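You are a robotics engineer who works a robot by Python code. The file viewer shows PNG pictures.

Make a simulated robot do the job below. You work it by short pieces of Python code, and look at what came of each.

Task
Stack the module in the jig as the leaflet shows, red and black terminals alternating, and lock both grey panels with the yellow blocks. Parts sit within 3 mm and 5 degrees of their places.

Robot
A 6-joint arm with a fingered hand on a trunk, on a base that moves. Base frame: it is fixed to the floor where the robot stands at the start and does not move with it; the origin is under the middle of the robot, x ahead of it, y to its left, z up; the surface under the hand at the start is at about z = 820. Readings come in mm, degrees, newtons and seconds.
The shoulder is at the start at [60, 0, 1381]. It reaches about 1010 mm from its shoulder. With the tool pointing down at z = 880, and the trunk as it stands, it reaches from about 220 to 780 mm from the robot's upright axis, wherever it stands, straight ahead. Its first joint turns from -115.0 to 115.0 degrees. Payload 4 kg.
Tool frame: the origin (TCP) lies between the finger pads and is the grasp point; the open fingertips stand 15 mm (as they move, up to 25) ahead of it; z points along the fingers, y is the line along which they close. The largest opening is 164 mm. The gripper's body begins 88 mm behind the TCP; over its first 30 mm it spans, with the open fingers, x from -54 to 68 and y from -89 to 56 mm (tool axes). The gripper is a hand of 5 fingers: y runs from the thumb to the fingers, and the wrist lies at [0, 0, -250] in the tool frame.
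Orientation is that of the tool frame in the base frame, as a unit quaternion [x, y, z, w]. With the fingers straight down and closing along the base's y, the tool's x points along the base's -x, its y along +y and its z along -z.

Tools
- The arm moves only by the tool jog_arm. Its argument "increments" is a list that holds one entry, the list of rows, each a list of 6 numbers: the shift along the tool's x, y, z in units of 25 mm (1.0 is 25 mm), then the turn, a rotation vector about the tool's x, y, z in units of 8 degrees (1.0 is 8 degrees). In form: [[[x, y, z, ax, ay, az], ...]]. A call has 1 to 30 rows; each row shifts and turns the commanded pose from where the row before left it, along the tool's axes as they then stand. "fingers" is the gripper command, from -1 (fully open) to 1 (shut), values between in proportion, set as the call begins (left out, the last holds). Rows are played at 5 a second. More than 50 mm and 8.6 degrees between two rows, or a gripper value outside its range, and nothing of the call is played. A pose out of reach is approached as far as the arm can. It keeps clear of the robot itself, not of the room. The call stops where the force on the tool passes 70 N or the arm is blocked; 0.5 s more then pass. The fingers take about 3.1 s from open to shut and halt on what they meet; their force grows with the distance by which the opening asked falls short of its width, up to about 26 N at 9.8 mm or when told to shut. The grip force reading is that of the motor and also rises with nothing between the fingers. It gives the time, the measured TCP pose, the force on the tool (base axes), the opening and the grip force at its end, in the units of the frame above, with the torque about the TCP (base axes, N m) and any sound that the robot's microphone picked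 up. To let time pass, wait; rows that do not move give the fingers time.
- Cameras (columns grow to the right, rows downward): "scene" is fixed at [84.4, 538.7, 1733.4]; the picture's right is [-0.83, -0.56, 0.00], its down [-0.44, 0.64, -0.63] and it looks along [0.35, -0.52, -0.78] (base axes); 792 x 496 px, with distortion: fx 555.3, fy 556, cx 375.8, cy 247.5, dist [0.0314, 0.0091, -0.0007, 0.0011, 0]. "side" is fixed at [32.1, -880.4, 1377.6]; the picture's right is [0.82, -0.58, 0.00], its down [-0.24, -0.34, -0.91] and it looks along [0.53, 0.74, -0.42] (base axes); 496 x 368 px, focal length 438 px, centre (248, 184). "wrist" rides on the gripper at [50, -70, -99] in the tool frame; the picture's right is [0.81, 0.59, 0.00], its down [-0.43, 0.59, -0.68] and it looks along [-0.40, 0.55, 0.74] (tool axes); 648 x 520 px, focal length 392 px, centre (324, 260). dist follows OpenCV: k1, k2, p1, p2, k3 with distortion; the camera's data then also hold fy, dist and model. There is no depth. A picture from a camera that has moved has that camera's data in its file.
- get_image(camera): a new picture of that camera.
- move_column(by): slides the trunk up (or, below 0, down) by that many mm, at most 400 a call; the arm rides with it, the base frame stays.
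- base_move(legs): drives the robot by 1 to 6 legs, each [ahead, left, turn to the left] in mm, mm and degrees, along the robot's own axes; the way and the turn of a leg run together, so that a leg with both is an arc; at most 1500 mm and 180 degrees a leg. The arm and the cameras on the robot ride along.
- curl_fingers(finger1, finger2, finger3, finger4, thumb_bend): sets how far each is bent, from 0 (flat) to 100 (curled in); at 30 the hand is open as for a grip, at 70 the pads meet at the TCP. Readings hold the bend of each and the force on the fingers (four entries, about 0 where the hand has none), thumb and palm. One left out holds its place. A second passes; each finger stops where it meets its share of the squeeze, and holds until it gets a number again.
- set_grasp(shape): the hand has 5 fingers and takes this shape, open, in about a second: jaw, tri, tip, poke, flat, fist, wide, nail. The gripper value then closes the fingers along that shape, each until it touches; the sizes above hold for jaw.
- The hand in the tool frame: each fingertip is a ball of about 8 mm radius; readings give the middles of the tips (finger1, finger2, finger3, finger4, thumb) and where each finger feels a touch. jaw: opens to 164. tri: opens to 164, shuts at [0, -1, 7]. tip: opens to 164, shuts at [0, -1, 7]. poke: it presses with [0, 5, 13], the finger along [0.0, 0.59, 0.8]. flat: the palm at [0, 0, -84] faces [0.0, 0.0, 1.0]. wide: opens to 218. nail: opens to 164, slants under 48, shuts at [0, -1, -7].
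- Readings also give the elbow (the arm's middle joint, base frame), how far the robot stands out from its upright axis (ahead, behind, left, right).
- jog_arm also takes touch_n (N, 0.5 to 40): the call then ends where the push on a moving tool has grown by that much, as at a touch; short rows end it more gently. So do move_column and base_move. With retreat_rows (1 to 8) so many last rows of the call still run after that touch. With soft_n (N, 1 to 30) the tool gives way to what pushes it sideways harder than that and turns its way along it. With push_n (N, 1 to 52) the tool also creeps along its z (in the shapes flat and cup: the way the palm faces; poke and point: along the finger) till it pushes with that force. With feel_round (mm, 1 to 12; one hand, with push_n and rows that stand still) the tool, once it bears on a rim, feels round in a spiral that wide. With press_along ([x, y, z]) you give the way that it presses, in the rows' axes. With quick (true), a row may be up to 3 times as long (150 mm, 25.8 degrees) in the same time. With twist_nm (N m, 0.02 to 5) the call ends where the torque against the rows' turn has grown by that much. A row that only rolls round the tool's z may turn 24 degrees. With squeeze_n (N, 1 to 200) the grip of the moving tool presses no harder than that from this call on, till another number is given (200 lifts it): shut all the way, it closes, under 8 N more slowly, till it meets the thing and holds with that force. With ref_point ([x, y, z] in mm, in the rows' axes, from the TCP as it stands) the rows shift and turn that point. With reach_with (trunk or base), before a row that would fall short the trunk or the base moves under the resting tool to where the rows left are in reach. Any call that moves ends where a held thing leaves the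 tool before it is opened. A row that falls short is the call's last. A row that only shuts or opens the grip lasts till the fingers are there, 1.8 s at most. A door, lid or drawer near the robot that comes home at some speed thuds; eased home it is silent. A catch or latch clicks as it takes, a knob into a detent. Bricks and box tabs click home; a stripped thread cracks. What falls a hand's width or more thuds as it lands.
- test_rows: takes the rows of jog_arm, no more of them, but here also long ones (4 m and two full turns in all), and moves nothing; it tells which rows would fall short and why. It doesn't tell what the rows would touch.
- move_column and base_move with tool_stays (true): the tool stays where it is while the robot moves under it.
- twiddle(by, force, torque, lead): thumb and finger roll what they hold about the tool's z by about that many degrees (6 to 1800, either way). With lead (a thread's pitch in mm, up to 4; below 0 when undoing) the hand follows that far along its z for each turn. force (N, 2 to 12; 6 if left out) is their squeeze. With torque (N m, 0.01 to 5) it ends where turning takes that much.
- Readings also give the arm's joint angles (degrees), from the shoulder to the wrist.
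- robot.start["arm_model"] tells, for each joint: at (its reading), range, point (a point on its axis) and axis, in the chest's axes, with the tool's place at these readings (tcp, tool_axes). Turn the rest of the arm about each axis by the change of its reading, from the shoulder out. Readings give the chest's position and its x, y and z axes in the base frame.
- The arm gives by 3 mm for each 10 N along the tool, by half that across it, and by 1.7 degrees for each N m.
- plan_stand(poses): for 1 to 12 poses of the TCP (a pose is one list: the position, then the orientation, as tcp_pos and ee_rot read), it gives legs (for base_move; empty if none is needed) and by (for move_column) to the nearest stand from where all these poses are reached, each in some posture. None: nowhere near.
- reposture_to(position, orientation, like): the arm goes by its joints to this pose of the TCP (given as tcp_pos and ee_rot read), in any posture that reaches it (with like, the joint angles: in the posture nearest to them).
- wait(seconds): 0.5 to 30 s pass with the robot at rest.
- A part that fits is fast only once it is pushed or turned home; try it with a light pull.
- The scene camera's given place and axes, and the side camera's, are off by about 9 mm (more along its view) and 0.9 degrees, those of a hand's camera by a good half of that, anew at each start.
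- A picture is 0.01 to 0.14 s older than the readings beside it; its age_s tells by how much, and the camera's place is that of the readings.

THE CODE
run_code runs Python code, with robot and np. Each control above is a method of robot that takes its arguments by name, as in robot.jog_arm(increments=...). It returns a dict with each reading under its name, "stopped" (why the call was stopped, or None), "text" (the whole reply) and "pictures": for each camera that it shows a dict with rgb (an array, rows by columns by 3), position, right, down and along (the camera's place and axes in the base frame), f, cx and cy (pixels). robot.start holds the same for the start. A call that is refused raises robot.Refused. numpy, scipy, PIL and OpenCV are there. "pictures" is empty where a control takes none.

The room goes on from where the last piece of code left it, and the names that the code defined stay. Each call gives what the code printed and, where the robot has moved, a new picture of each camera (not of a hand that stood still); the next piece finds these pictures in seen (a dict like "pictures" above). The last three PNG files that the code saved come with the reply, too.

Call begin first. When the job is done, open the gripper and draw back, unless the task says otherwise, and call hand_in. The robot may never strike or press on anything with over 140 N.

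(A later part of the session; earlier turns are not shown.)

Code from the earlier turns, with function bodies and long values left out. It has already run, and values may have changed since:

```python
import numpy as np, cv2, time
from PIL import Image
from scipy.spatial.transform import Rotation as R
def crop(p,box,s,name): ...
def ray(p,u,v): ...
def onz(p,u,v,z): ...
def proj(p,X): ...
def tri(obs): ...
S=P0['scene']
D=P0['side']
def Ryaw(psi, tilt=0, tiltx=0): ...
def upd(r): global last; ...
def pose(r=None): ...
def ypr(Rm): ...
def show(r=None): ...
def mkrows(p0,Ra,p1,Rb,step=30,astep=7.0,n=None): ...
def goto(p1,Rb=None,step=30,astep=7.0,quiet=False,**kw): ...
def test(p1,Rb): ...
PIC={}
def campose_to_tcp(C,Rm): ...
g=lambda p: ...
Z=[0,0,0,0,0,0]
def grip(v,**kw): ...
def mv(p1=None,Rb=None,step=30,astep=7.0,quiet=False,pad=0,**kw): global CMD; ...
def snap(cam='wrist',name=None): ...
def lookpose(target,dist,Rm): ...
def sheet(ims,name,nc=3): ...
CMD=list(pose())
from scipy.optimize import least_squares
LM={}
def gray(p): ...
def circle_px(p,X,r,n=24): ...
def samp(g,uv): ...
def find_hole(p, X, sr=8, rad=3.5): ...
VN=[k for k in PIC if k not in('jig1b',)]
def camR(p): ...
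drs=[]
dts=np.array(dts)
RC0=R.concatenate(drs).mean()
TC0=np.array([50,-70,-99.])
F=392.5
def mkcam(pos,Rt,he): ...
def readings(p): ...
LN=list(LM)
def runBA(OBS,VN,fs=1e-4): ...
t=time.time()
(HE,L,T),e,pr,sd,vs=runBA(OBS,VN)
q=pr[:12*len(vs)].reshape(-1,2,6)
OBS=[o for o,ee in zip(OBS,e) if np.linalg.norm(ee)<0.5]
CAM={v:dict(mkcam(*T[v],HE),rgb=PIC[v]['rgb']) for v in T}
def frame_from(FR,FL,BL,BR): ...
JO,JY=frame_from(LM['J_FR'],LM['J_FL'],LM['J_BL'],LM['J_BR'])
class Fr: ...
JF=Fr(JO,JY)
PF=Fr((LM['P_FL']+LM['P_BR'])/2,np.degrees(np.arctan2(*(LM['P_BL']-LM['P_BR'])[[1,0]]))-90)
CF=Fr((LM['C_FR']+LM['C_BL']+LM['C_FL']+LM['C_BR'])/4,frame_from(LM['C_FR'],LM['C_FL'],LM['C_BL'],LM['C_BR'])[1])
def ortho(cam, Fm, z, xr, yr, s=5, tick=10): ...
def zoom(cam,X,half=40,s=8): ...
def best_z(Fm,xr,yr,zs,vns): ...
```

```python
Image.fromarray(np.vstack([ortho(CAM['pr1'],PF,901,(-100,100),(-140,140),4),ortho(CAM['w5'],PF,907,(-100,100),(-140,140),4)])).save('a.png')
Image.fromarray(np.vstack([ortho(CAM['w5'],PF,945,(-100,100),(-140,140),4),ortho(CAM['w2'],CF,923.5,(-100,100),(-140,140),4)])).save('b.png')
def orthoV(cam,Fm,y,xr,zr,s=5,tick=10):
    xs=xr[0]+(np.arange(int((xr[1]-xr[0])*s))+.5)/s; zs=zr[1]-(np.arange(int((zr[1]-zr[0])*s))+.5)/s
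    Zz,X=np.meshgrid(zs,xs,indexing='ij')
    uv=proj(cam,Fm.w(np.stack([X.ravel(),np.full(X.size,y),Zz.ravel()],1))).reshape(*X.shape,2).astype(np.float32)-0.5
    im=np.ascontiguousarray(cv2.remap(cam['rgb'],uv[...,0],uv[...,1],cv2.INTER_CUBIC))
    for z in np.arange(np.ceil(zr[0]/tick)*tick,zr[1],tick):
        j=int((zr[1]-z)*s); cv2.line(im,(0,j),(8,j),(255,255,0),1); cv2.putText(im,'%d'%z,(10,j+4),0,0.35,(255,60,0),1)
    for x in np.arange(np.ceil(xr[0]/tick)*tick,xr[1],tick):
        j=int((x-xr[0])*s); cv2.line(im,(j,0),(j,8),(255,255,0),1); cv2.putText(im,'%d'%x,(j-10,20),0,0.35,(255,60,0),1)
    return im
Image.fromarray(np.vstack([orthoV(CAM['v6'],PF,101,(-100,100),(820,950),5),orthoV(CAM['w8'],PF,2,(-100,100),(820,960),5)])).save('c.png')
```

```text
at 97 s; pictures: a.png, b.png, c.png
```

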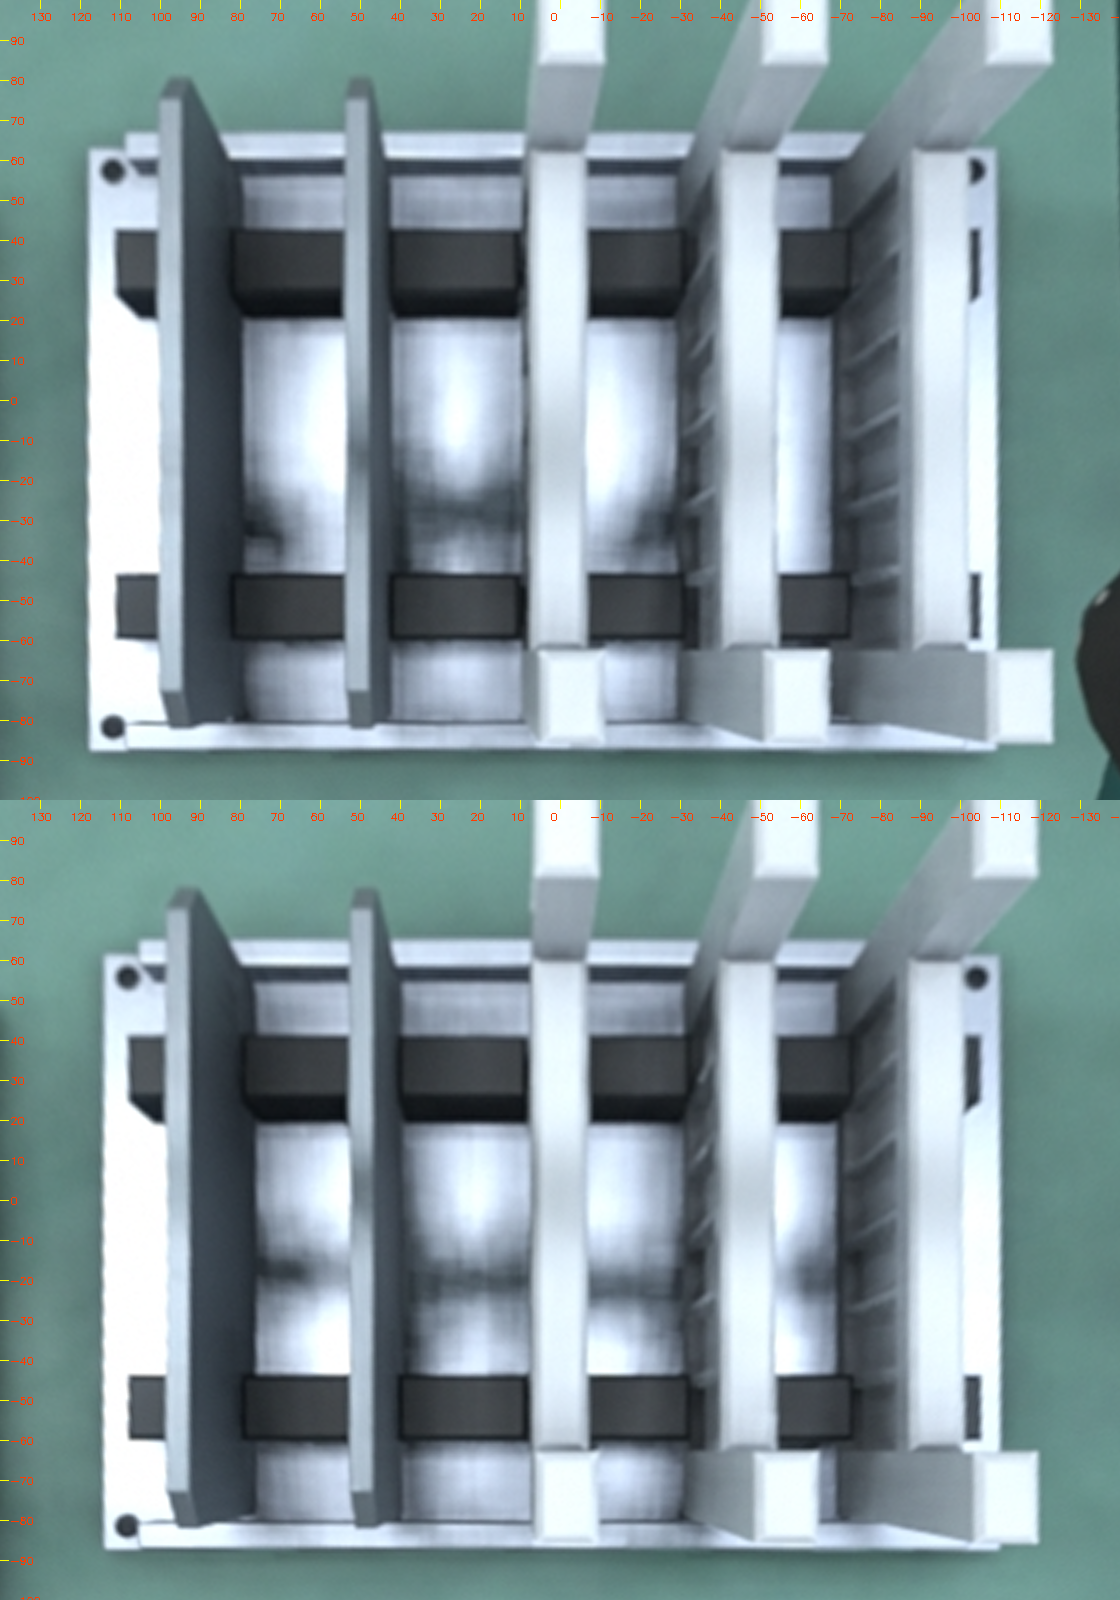

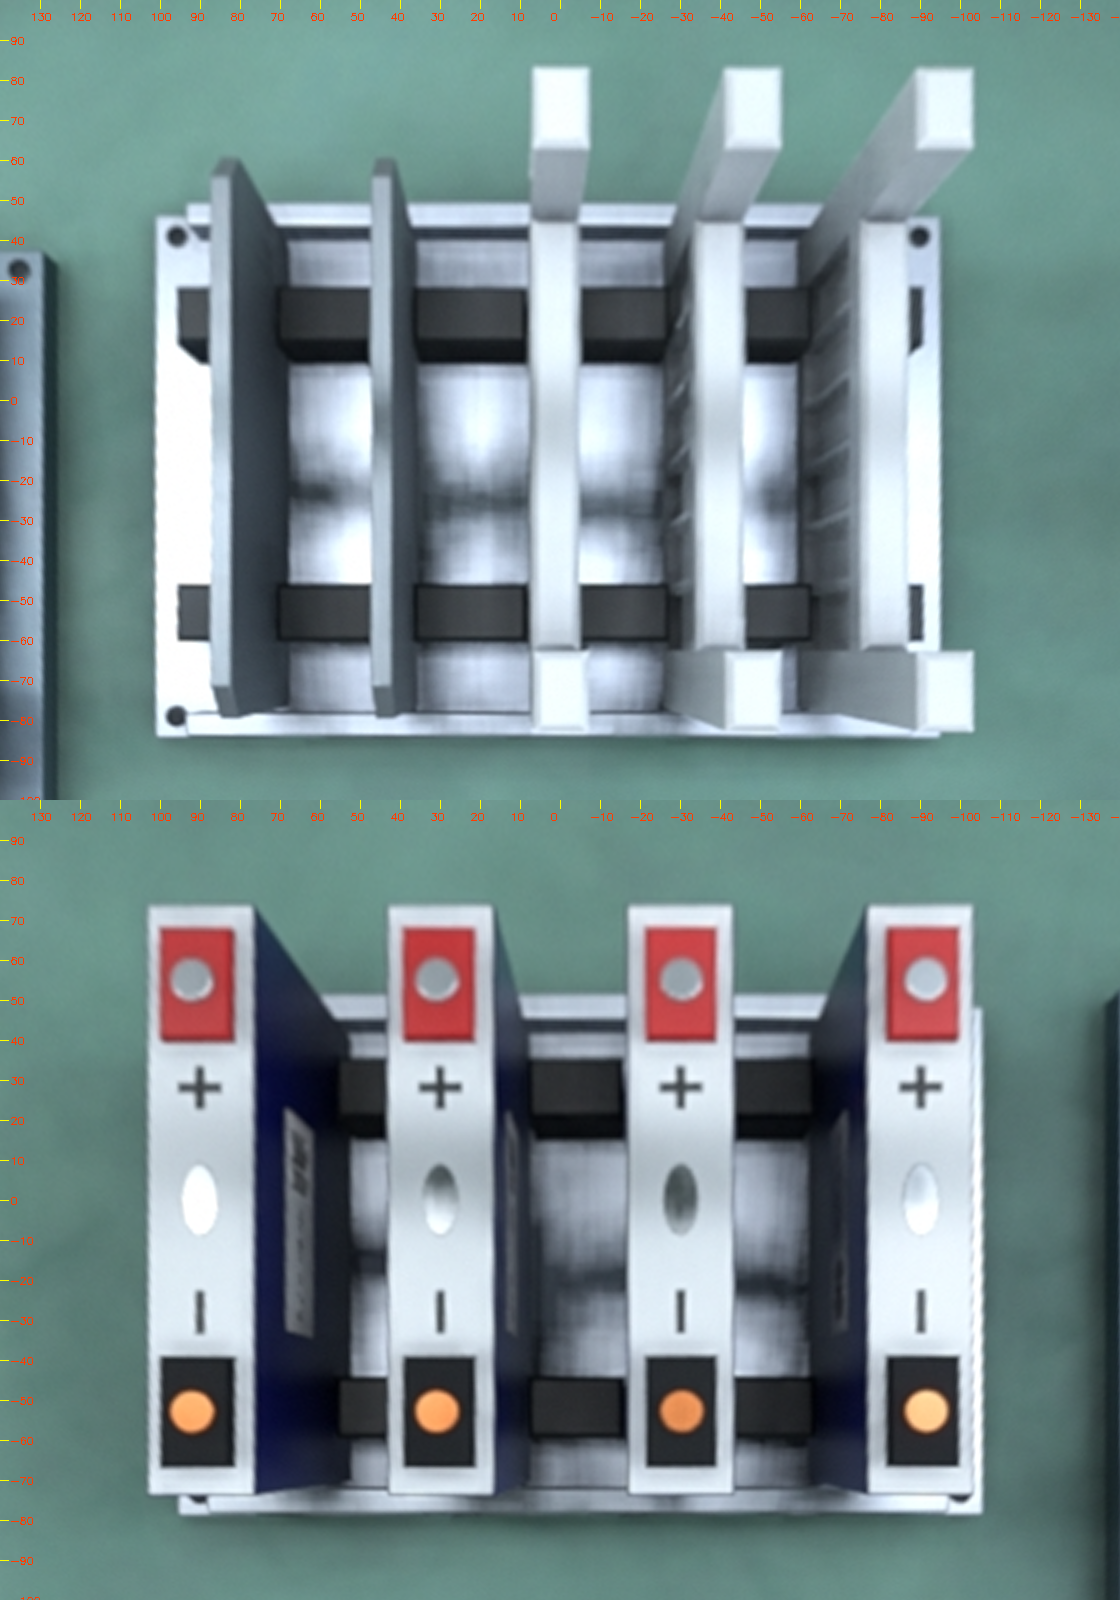

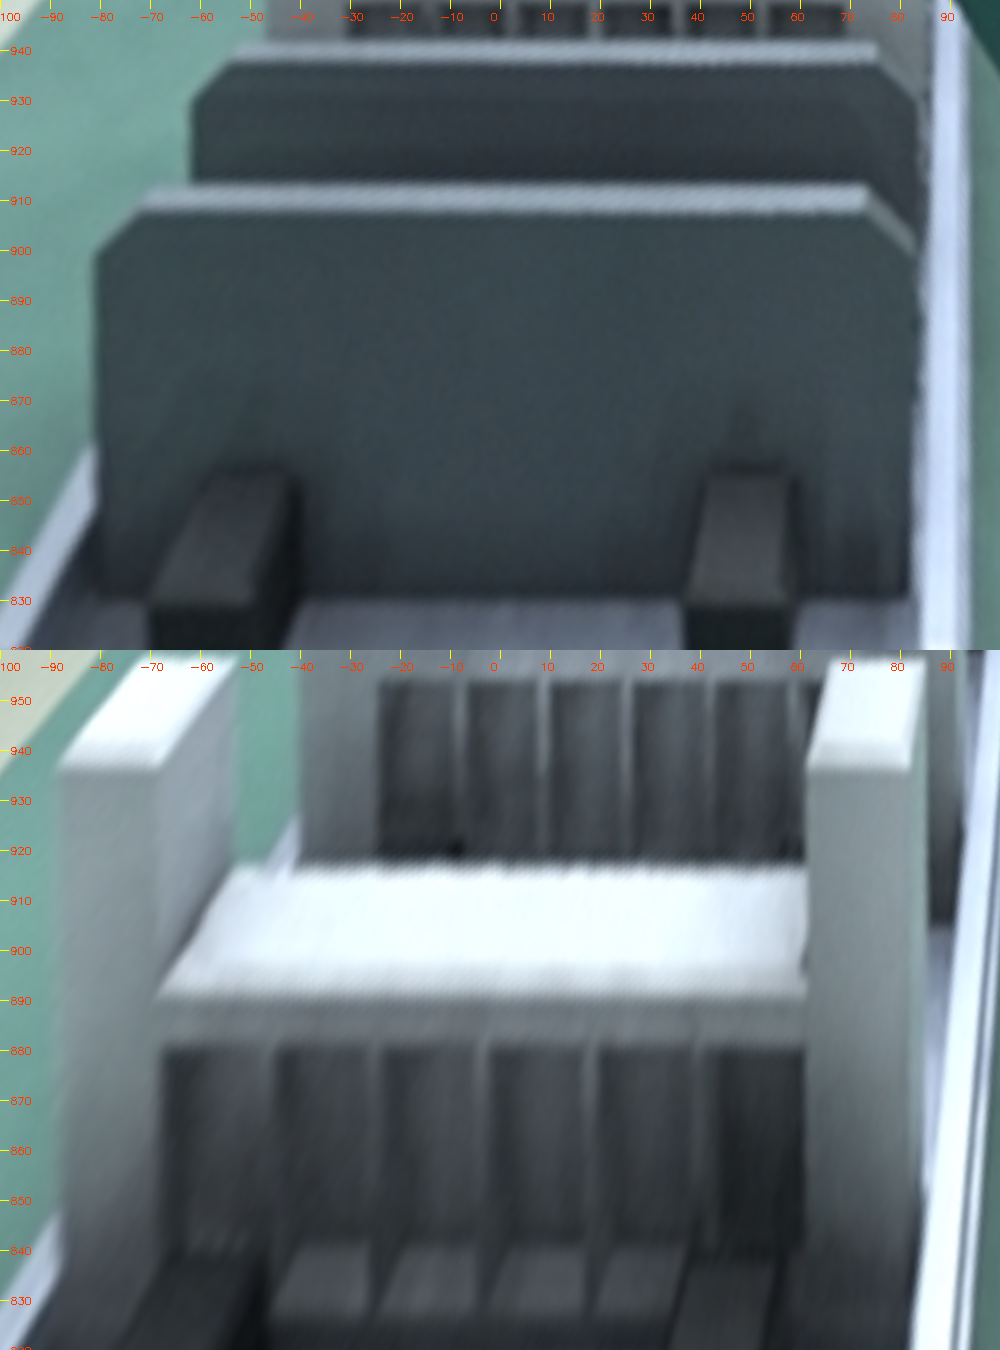

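```python
for grp in (['v3','v4','v5','v6','v7'],['w0','w1','w2','w3','w4','w5','w7','w8']):
    ER=R.concatenate([T[v][1]*PIC[v]['cmd'][1].inv() for v in grp]).mean()
    c=np.array([470,0,1090.])
    et=np.mean([T[v][0]-c-ER.apply(PIC[v]['cmd'][0]-c) for v in grp],0)
    print('E',np.degrees(ER.as_rotvec()),et)
    for v in grp:
        print(v,T[v][0]-(c+ER.apply(PIC[v]['cmd'][0]-c)+et),np.degrees((T[v][1]*(ER*PIC[v]['cmd'][1]).inv()).as_rotvec()))
# calibrate fixed cameras with the landmarks
def pnp(p,pts,uvs):
    def mk(x):
        q=dict(p); Rr=R.from_rotvec(np.radians(x[3:]))
        q['position']=p['position']+x[:3]
        for k in('right','down','along'): q[k]=Rr.apply(p[k])
        return q
    s=least_squares(lambda x:np.concatenate([(proj(mk(x),pts)-uvs).ravel()/0.25,x[:3]/10,x[3:]/1]),np.zeros(6),loss='soft_l1')
    return mk(s.x),s.x,proj(mk(s.x),pts)-uvs
o=[(l,proj(S,X)[0]) for l,X in LM.items()]
im=Image.fromarray(S['rgb']).crop((160,130,520,496)).resize((1440,1464),Image.BICUBIC); im=np.array(im)
for l,c in o:
    q=((c-[160,130])*4).astype(int); cv2.circle(im,tuple(map(int,q)),4,(255,0,0),1); cv2.putText(im,l,(int(q[0])+6,int(q[1])),0,0.45,(255,255,0),1)
Image.fromarray(im).save('a.png')
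im=np.array(Image.fromarray(D['rgb']).crop((90,130,400,350)).resize((1550,1100),Image.BICUBIC))
for l,X in LM.items():
    q=((proj(D,X)[0]-[90,130])*5).astype(int); cv2.circle(im,tuple(map(int,q)),4,(255,0,0),1); cv2.putText(im,l,(int(q[0])+6,int(q[1])),0,0.45,(255,255,0),1)
Image.fromarray(im).save('b.png')
```

```text
E [0.11 0.71 0.92] [ 4.12 -0.07 -2.02]
v3 [-0.5  -0.17 -0.61] [ 0.07  0.1  -0.07]
v4 [0.5  0.78 0.54] [ 0.19 -0.02 -0.13]
v5 [-0.16 -0.4   0.16] [-0.16 -0.11  0.08]
v6 [-0.29  0.2   0.21] [-0.25  0.1   0.04]
v7 [ 0.45 -0.41 -0.31] [ 0.15 -0.07  0.08]
E [-0.06  0.25  0.21] [ 2.04  0.46 -0.03]
w0 [-0.49 -0.16  1.18] [ 0.04 -0.18 -0.2 ]
w1 [-0.72  1.08 -0.78] [-0.02 -0.14  0.16]
w2 [-0.08 -0.09  0.53] [0.11 0.03 0.02]
w3 [-1.23  0.39 -0.54] [0.09 0.06 0.2 ]
w4 [ 0.36 -0.74 -0.34] [0.14 0.13 0.09]
w5 [ 0.68 -0.64  0.52] [-0.18  0.04  0.11]
w7 [ 0.65  0.68 -0.29] [-0.17 -0.04 -0.36]
w8 [ 0.82 -0.52 -0.29] [-0.02  0.09 -0.02]
at 97 s; pictures: a.png, b.png
```

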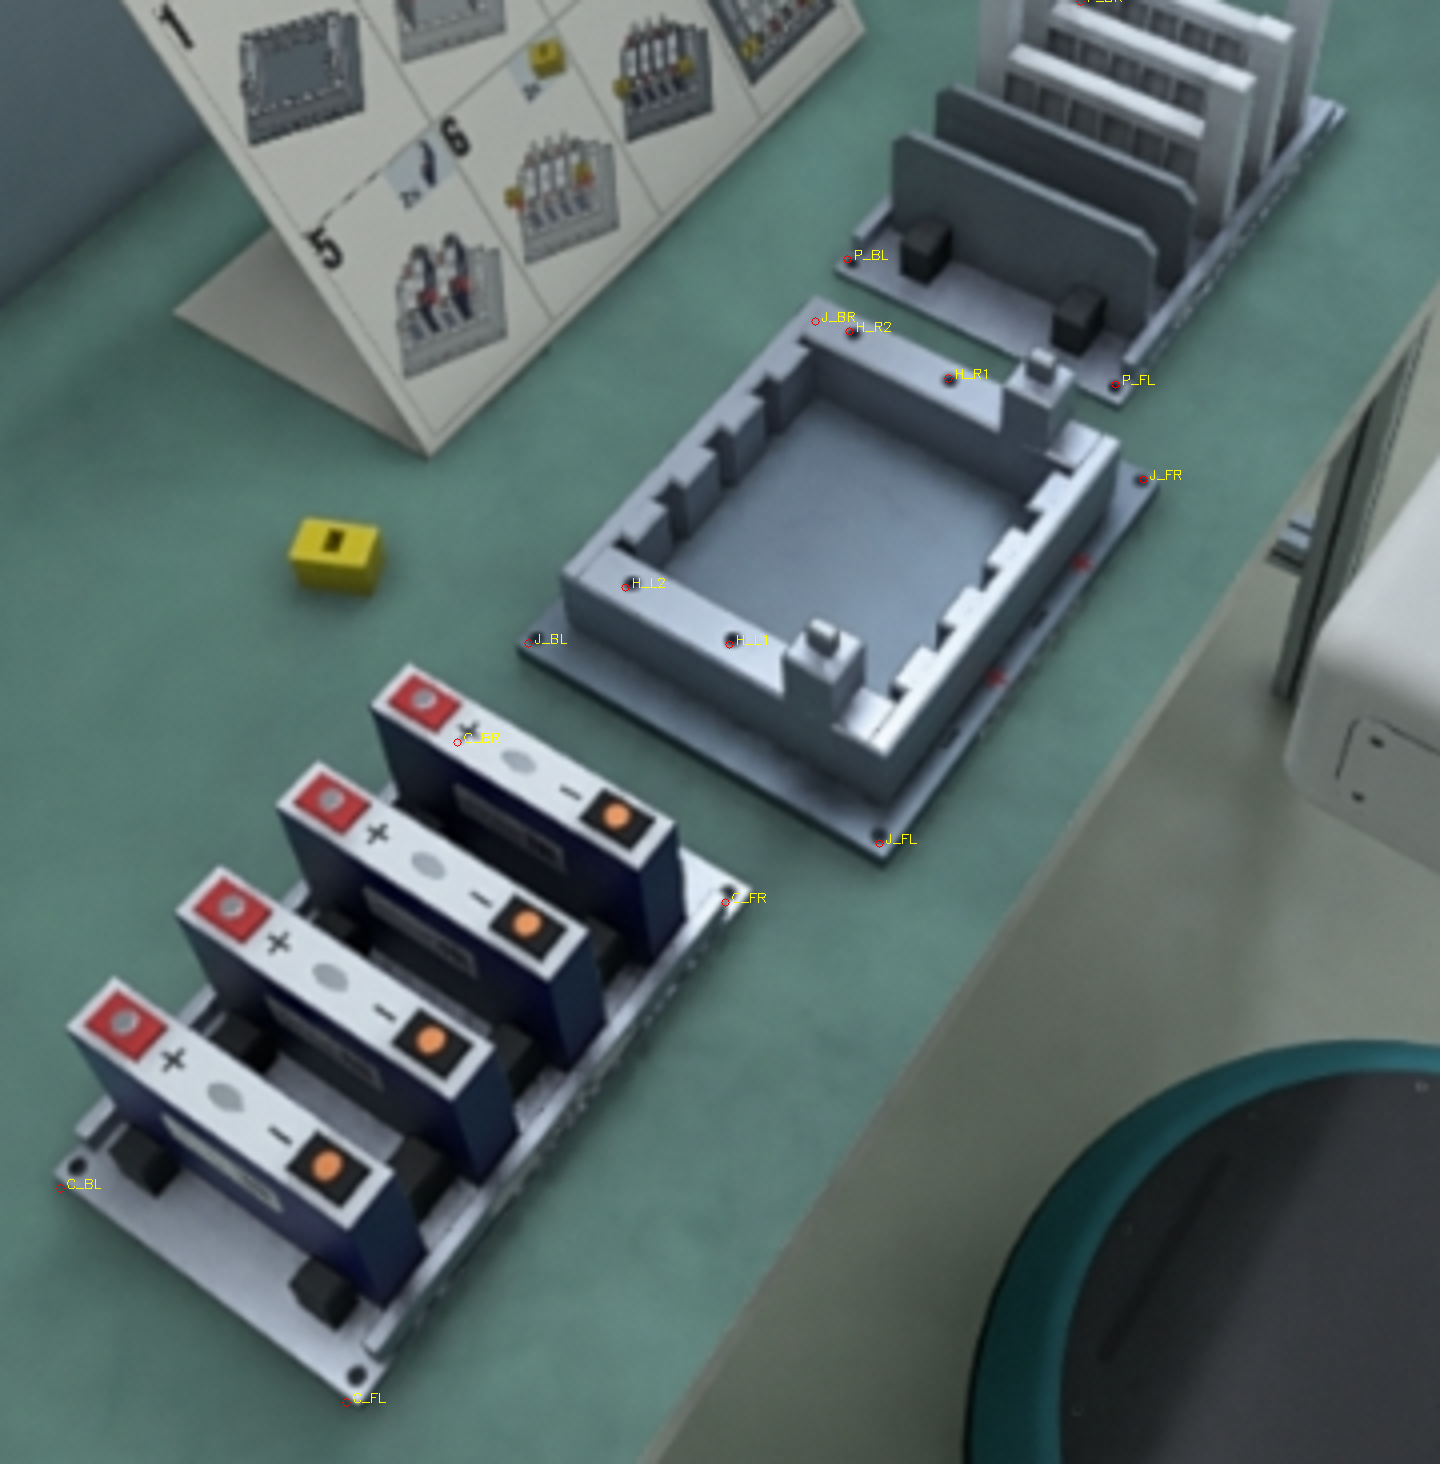

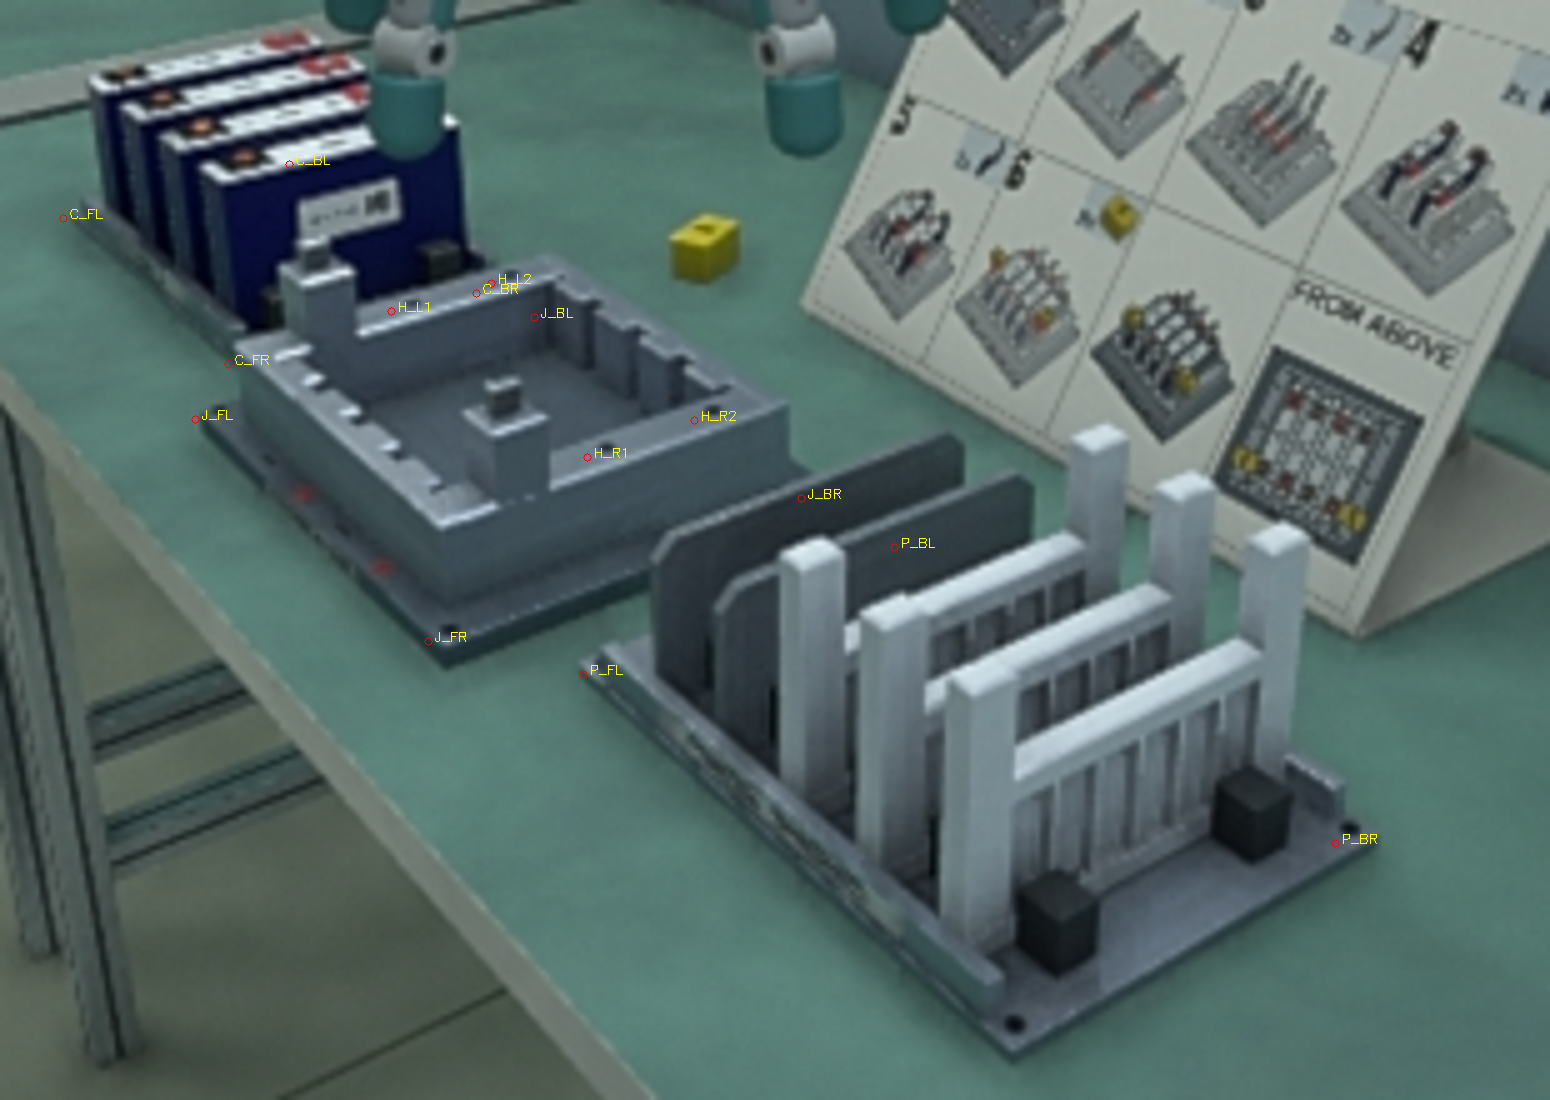

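```python
LM['P_FR']=PF.w([-86.34,-133.92,827.6])
sp=dict(P_BL=(850,262),H_R2=(852,333),H_R1=(950,380),P_FL=(1114,386),J_FR=(1141,479),H_L2=(632,583),H_L1=(733,639),J_BL=(535,638),J_FL=(879,835),C_FR=(728,892),C_BL=(78,1167),C_FL=(357,1376))
pts=[LM[k] for k in sp]; uv=[np.array(v)/4+[160,130] for v in sp.values()]
for y,(a,b) in zip((-90,-30,30,90),[(518,762),(428,865),(330,976),(225,1097)]):
    pts.append(CF.w([0,y,923.5])); uv.append(np.array([a,b])/4+[160,130])
SC,x,e=pnp(S,np.array(pts),np.array(uv)); print(x,np.abs(e).max(),e.std())
dp=dict(J_FR=(450,631),H_R1=(605,448),H_R2=(712,412),P_BR=(1350,828),P_FR=(1015,1024),J_FL=(218,409))
pts=[LM[k] for k in dp]; uv=[np.array(v)/5+[90,130] for v in dp.values()]
for (xx,y),(a,b) in zip([(-73,0),(-73,-48),(-73,-96),(73,0),(73,-48),(73,-96)],[(811,550),(891,607),(981,673),(1099,434),(1182,483),(1278,536)]):
    pts.append(PF.w([xx,y,945])); uv.append(np.array([a,b])/5+[90,130])
DC,x,e=pnp(D,np.array(pts),np.array(uv)); print(x,np.abs(e).max(),e.std())
# re-base command on the best estimate
ER=R.concatenate([T[v][1]*PIC[v]['cmd'][1].inv() for v in grp]).mean()
et=np.mean([T[v][0]-c0-ER.apply(PIC[v]['cmd'][0]-c0) for c0 in [np.array([470,0,1090.])] for v in grp],0)
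c0=np.array([470,0,1090.]); CMD=[c0+ER.apply(CMD[0]-c0)+et,ER*CMD[1]]
r=mv([490,-200,1120],Ryaw(-90))
r=mv([490,-230,1100],Ryaw(JY))
r=upd(robot.set_grasp(shape='tri'))
def wid(w): return 1-2*w/164.
TCAM=mkcam(np.zeros(3),R.identity(),HE)
def fingerview(rgb,az,s=5):
    rs=np.arange(-10,110,1/s); zs=np.arange(-100,25,1/s)
    Zz,Rr=np.meshgrid(zs,rs,indexing='ij')
    X=np.stack([Rr.ravel()*np.cos(np.radians(az)),Rr.ravel()*np.sin(np.radians(az)),Zz.ravel()],1)
    uv=proj(TCAM,X).reshape(*Rr.shape,2).astype(np.float32)-0.5
    im=np.ascontiguousarray(cv2.remap(rgb,uv[...,0],uv[...,1],cv2.INTER_CUBIC))
    for z in range(-90,25,10):
        j=int((z+100)*s); cv2.line(im,(0,j),(8,j),(255,255,0),1); cv2.putText(im,'%d'%z,(10,j+4),0,0.35,(255,255,0),1)
    for x in range(0,110,10):
        j=int((x+10)*s); cv2.line(im,(j,im.shape[0]-8),(j,im.shape[0]),(255,255,0),1); cv2.putText(im,'%d'%x,(j-6,im.shape[0]-12),0,0.35,(255,255,0),1)
    return im
ims=[];ims2=[]
for w in (12,32,52):
    r=grip(wid(w)); r=upd(robot.jog_arm(increments=[[Z]*2])); print(r['width'],r['fingertips'])
    p=snap('wrist','f%d'%w)
    a=fingerview(p['rgb'],54); b=fingerview(p['rgb'],-90)
    for im in(a,b): cv2.circle(im,(int((w/2+8+10)*5),int(107*5)),40,(255,0,0),1)
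    ims.append(a);ims2.append(b)
sheet(ims+ims2,'a.png')
```

```text
[-13.46  10.63  13.66  -0.06  -0.23   0.29] 0.3407634276862552 0.1516946981336048
[-0.88 -7.84 -1.89  0.28  0.38  0.48] 0.6744974748351638 0.27294500508754344
t 100.2 p [ 490.7 -201.3 1119.4] yaw,ty,tx [-90.0, -0.32, -0.16] F [0.4, 0.5, 0.3] T [0.03, -0.02, 0.01] w 217.3 gf 0.1 stop None
t 103.6 p [ 489.8 -229.6 1100.3] yaw,ty,tx [1.26, 0.0, 0.11] F [-0.1, -0.9, -0.1] T [0.01, 0.02, -0.03] w 217.3 gf 0.0 stop None
10.3 [[108.7, -34.9, -6.9], [8.3, 10.6, 7.8], [-8.4, 9.8, 6.5], [-110.7, -35.3, -8.7], [0.2, -13.7, 7.1]]
30.4 [[109.1, -34.3, -7.6], [14.0, 19.7, 6.8], [-14.3, 19.5, 6.0], [-113.2, -36.5, -11.2], [0.2, -24.2, 7.1]]
51.6 [[109.1, -34.3, -7.6], [19.9, 28.0, 7.6], [-20.4, 26.9, 6.9], [-113.2, -36.5, -11.2], [-0.2, -33.9, 7.4]]
at 111 s; pictures: scene, wrist, side, a.png
```

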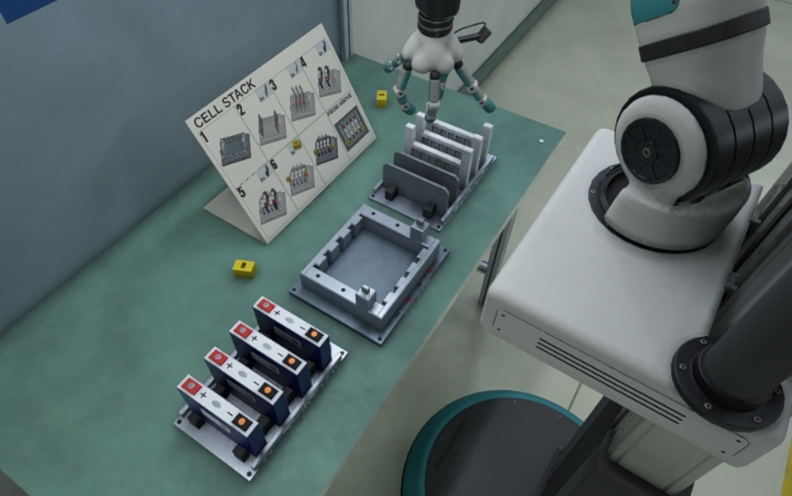

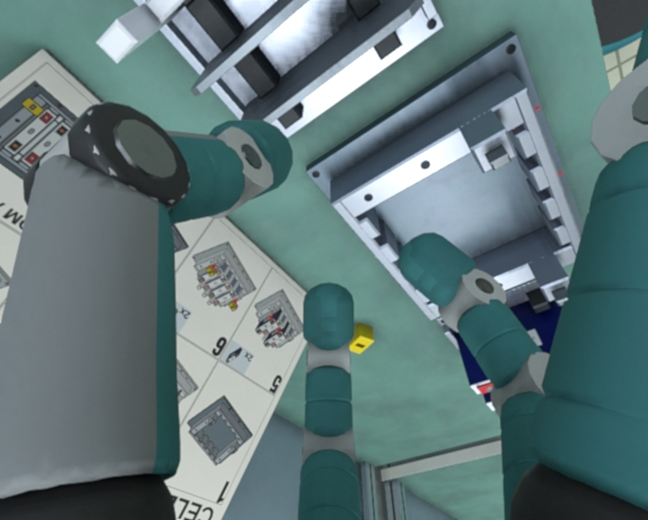

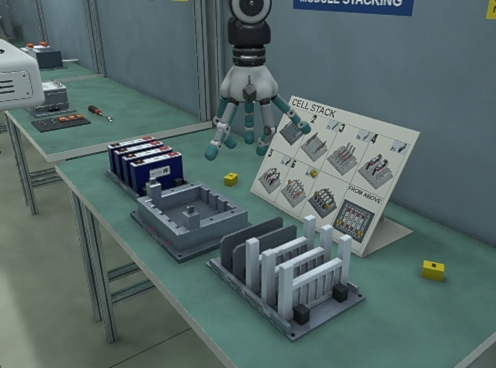

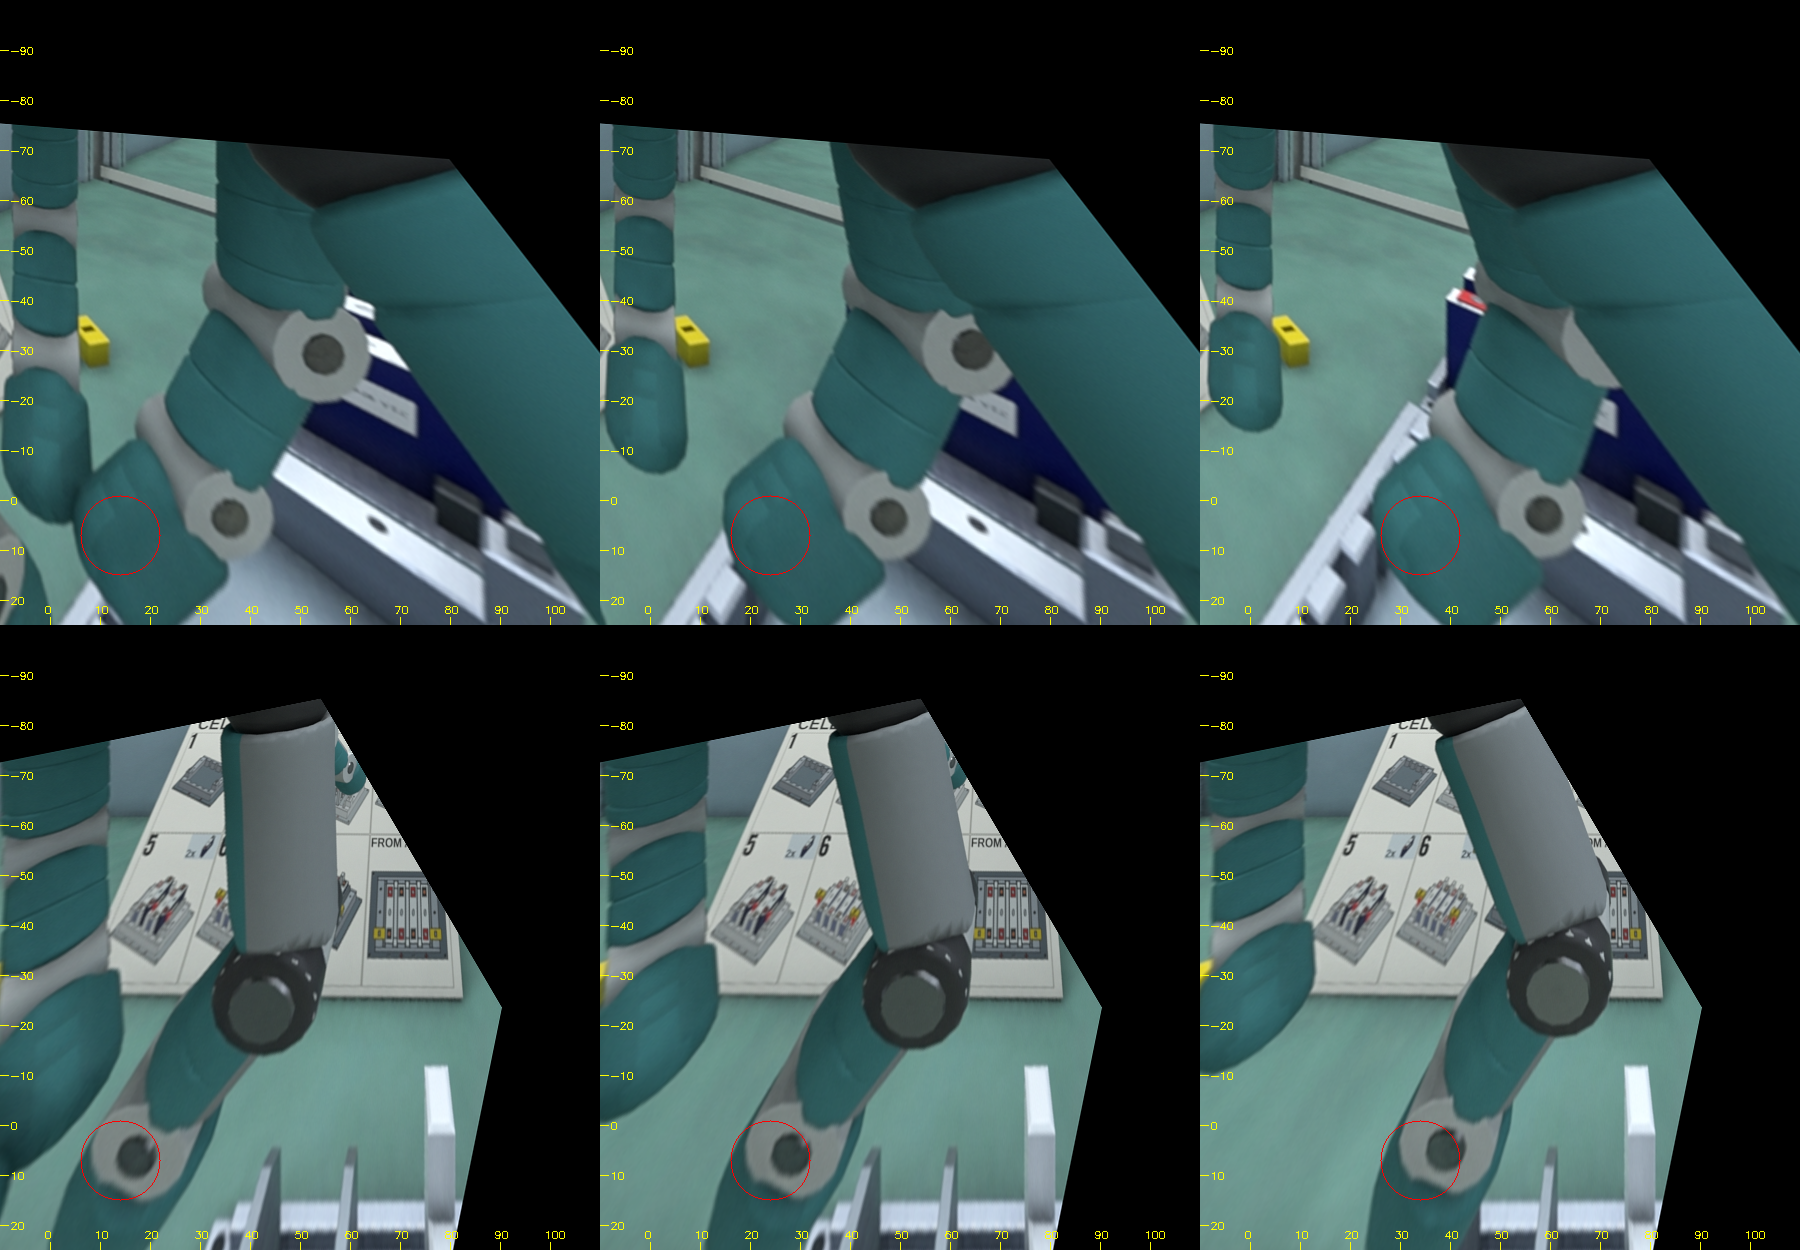

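```python
def loc(p=None,verbose=True,update=0.0,sr=6,prior=None):
    global CMD
    p=p or snap('wrist')
    rd=readings(p)
    pc,Rc=prior or p['cmd']
    pri=[(rd[0][0],rd[0][1],1.0,0.2),(rd[1][0]-rd[1][1].apply([0.9,0.4,0]),rd[1][1],1.0,0.2),(pc,Rc,1.0,0.2)]
    def Tx(x): return pc+x[:3],R.from_rotvec(np.radians(x[3:]))*Rc
    def prres(x):
        a,b=Tx(x)
        return np.concatenate([np.concatenate([(a-pp)/s1,np.degrees((b*RR.inv()).as_rotvec())/s2]) for pp,RR,s1,s2 in pri])
    x=least_squares(prres,np.zeros(6)).x
    for it in range(2):
        cam=dict(mkcam(*Tx(x),HE),rgb=p['rgb'])
        ob=[]
        for l,X in LM.items():
            f=find_hole(cam,X,sr=sr if it==0 else 1.5)
            if f and 3.4<f[2]<4.4 and f[1]>0.22: ob.append((l,X,f[0]))
        if not ob: break
        Xs=np.array([o[1] for o in ob]);U=np.array([o[2] for o in ob])
        def res(x,sg):
            e=(proj(mkcam(*Tx(x),HE),Xs)-U)/sg
            n=np.linalg.norm(e,axis=1,keepdims=True); w=np.sqrt(np.log1p(n**2/4)*4/(n**2+1e-9))
            return np.concatenate([(e*w).ravel(),prres(x)])
        x=least_squares(res,x,args=(1.0,)).x
        s=least_squares(res,x,args=(0.15,)); x=s.x
    a,b=Tx(x)
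    cam=dict(mkcam(a,b,HE),rgb=p['rgb'],T=(a,b))
    if verbose:
        if ob:
            e=np.linalg.norm(proj(cam,Xs)-U,axis=1)
            print('loc',' '.join('%s:%.1f'%(o[0],k) for o,k in zip(ob,e)),'sd',np.sqrt(np.diag(np.linalg.inv(s.jac.T@s.jac)))[:3])
        print('  tool',a,np.round(ypr(b),2),'vs cmd',x)
    if update:
        CMD=[CMD[0]+update*x[:3],R.from_rotvec(np.radians(x[3:])*update)*CMD[1]]
    return cam
def box_edges(x0,x1,y0,y1,z0,z1):
    P=np.array([[x,y,z] for x in(x0,x1) for y in(y0,y1) for z in(z0,z1)],float)
    return [(P[i],P[j]) for i in range(8) for j in range(i+1,8) if bin(i^j).count('1')==1]
def prism(prof,t):
    E=[]
    for i in range(len(prof)):
        a,b=prof[i],prof[(i+1)%len(prof)]
        for y in(-t/2,t/2): E.append((np.array([a[0],y,a[1]]),np.array([b[0],y,b[1]])))
        E.append((np.array([a[0],-t/2,a[1]]),np.array([a[0],t/2,a[1]])))
    return E
# part models, origin at bottom centre
PANEL=prism([(-82,0),(82,0),(82,68),(72,78),(-72,78),(-82,68)],6)
SPACER=prism([(-83,0),(83,0),(83,117.5),(63,117.5),(63,72),(-63,72),(-63,117.5),(-83,117.5)],14)
CELL=prism([(-74,0),(74,0),(74,96),(-74,96)],26.5)
def draw(cam,sets,name=None,box=None,s=2):
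    im=Image.fromarray(cam['rgb']); box=box or (0,0,im.width,im.height)
    im=im.crop(box); im=np.array(im.resize((int(im.width*s),int(im.height*s)),Image.BICUBIC))
    for E,(pos,Rm),col in sets:
        for a,b in E:
            X=pos+Rm.apply(np.linspace(a,b,max(2,int(np.linalg.norm(b-a)/2))))
            X=X[(X-cam['position'])@cam['along']>20]
            if len(X)==0: continue
            for q in (proj(cam,X)-box[:2])*s-0.5:
                if abs(q).max()<5000: cv2.circle(im,(int(round(q[0]*8)),int(round(q[1]*8))),6,col,-1,cv2.LINE_AA,3)
    if name: Image.fromarray(im).save(name)
    return im
r=grip(wid(24))
gA=PF.w([0,96+1.2,905.5-12+7])
r=mv(gA+[0,0,60],Ryaw(PF.yaw),pad=1)
cam=loc(update=0.7)
r=mv(gA+[0,0,25],Ryaw(PF.yaw),pad=1)
cam=loc(update=0.5)
draw(cam,[(PANEL,(PF.w([0,96,827.5]),PF.R),(255,0,0)),(PANEL,(PF.w([0,48,827.5]),PF.R),(255,255,0))],'a.png');
```

```text
t 114.5 p [ 501.7 -226.1  960.1] yaw,ty,tx [1.15, 0.0, -0.0] F [-0.1, -0.3, -0.5] T [0.01, 0.01, -0.01] w 23.1 gf 0.1 stop None
loc H_R1:0.0 sd [0.27 0.46 0.44]
  tool [ 501.53 -224.53  960.41] [ 1.28  0.03 -0.02] vs cmd [-0.75 -1.54 -0.09 -0.02  0.03 -0.06]
t 115.2 p [ 503.3 -223.8  924.7] yaw,ty,tx [1.15, 0.12, 0.11] F [0.3, 1.0, -0.9] T [-0.02, 0.02, 0.0] w 23.1 gf 0.0 stop None
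loc H_R1:0.1 H_R2:0.0 sd [0.24 0.33 0.31]
  tool [ 503.01 -222.93  926.21] [1.24 0.13 0.15] vs cmd [ 0.73  0.06  0.71  0.15  0.13 -0.1 ]
at 115 s; pictures: scene, wrist, side, a.png
```

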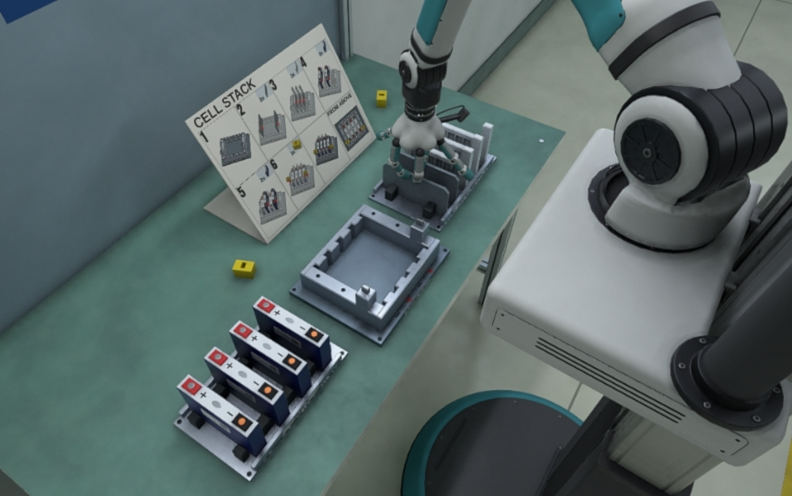

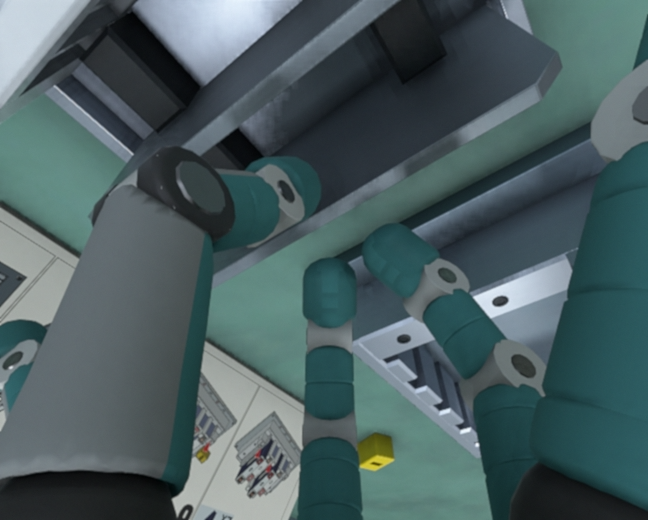

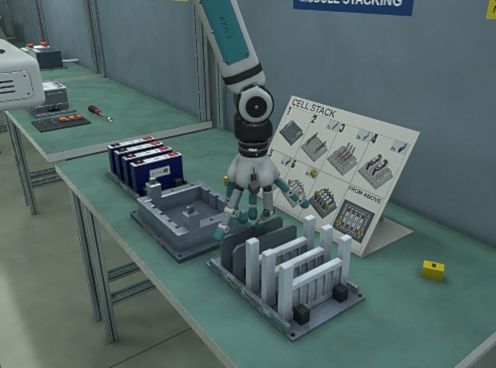

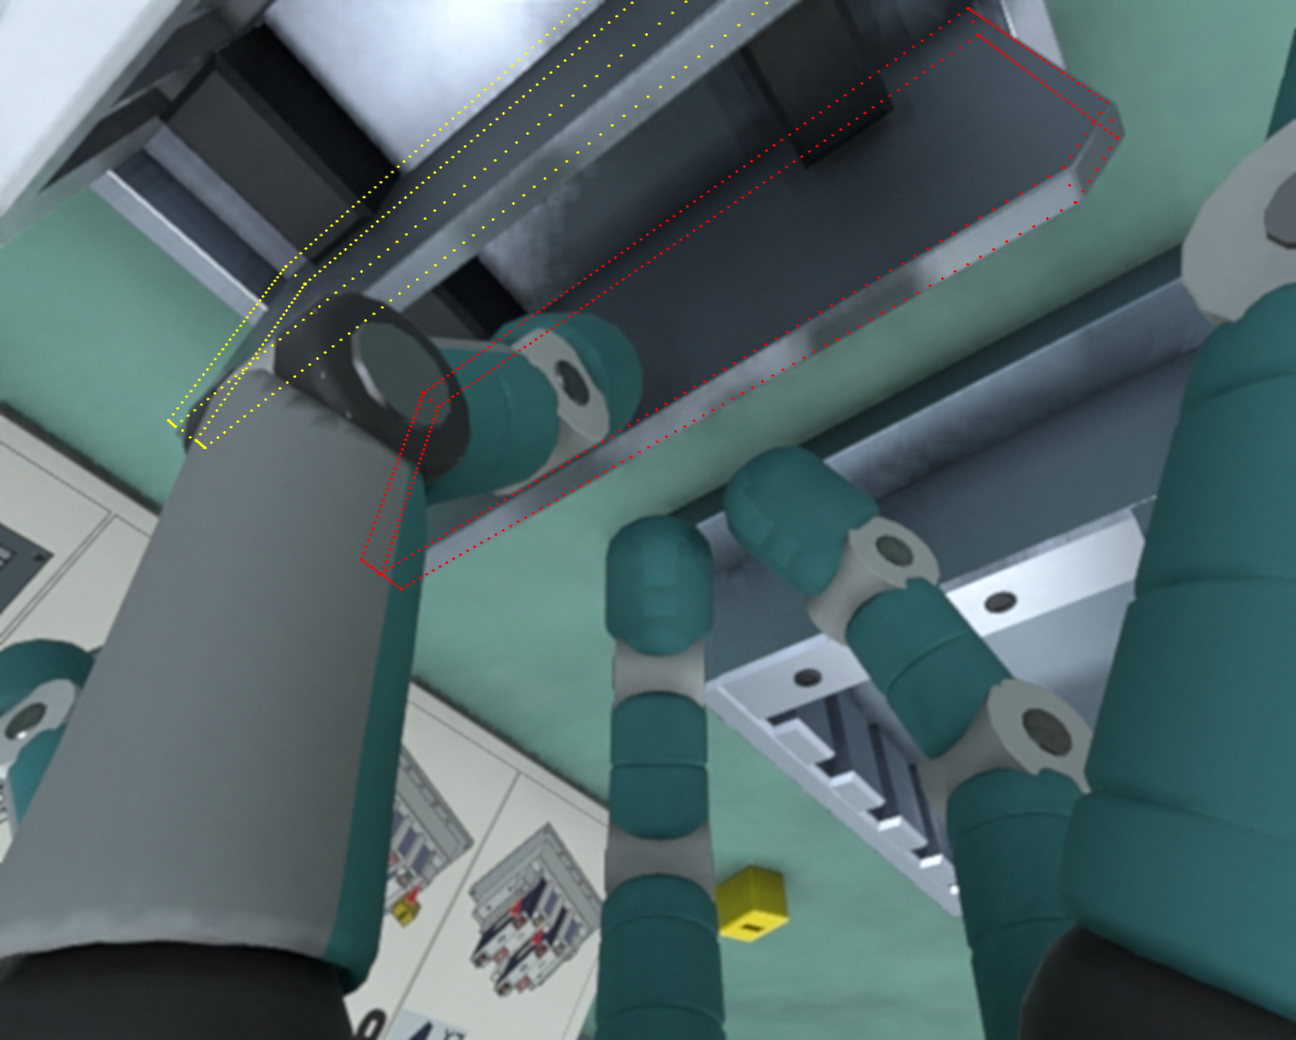

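```python
r=mv(gA,step=10,pad=1,touch_n=5)
cam0=loc()
r=grip(1.0); r=upd(robot.jog_arm(increments=[[Z]*3])); print(r['text'])
cam1=loc()
r=mv(gA+[0,0,12],step=5,pad=2)
print(r['fingertips'],r['finger forces'])
```

```text
t 116.6 p [ 501.9 -224.4  899.9] yaw,ty,tx [1.15, 0.11, -0.0] F [-0.1, 0.6, 0.0] T [0.0, 0.01, 0.01] w 23.1 gf 0.0 stop None
  tool [ 502.22 -223.44  899.85] [1.22 0.08 0.02] vs cmd [-0.06 -0.45 -0.65 -0.05  0.01 -0.07]
clock: 118.9
tcp_pos: [501.9, -224.5, 899.6]
ee_rot: [-0.01, 1.0, 0.0, 0.0]
force: [1.0, 0.0, 0.3]
mean force: [-0.01, -0.04, -0.17]
torque: [-0.01, -0.05, -0.03]
width: 1.1
gripper_force: 26.1
shape: tri
bend: [20.0, 69.0, 69.0, 19.0, 70.0]
finger forces: [0.0, 16.9, 19.7, 0.0, 25.5, 0.0]
fingertips: [[96.3, -30.7, 2.7], [6.3, 8.4, 7.0], [-5.0, 7.7, 7.3], [-95.9, -31.3, 1.9], [-0.4, -7.6, 7.0]]
touch: [-, [3.7, 3.9, 7.1], [-4.2, 3.9, 7.5], -, [-0.2, -3.5, 6.6]]
joint angles: [26.9, 60.6, 0.0, 100.6, 0.2, 18.7, -118.3]
elbow: [353.0, -148.7, 1520.5]
joints allow a turn about the tool's z of: [290.0, -50.0]
trunk travel left (down, up): [-909.0, 81.0]
robot x, y, heading: [2.5, -1.0, 0.0]
stands out: [612.0, 308.0, 308.0, 321.0]
chest position: [1.2, -0.5, 1380.6]
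chest axes: [[1.0, 0.0, -0.0018], [0.0, 1.0, 0.0002], [0.0018, -0.0002, 1.0]]
  tool [ 502.22 -223.48  899.63] [1.22 0.02 0.02] vs cmd [-0.06 -0.48 -0.87 -0.05 -0.04 -0.07]
t 120.2 p [ 502.8 -223.9  912.4] yaw,ty,tx [1.15, 0.0, -0.0] F [-0.6, 0.3, -1.9] T [0.01, 0.0, -0.02] w 1.1 gf 25.2 stop None
[[95.2, -30.9, 2.8], [6.3, 8.4, 7.0], [-5.0, 7.7, 7.3], [-97.0, -31.2, 2.4], [-0.4, -7.6, 7.0]] [0.1, 16.7, 20.1, 0.0, 26.2, 0.1]
at 120 s; pictures: scene, wrist, side
```

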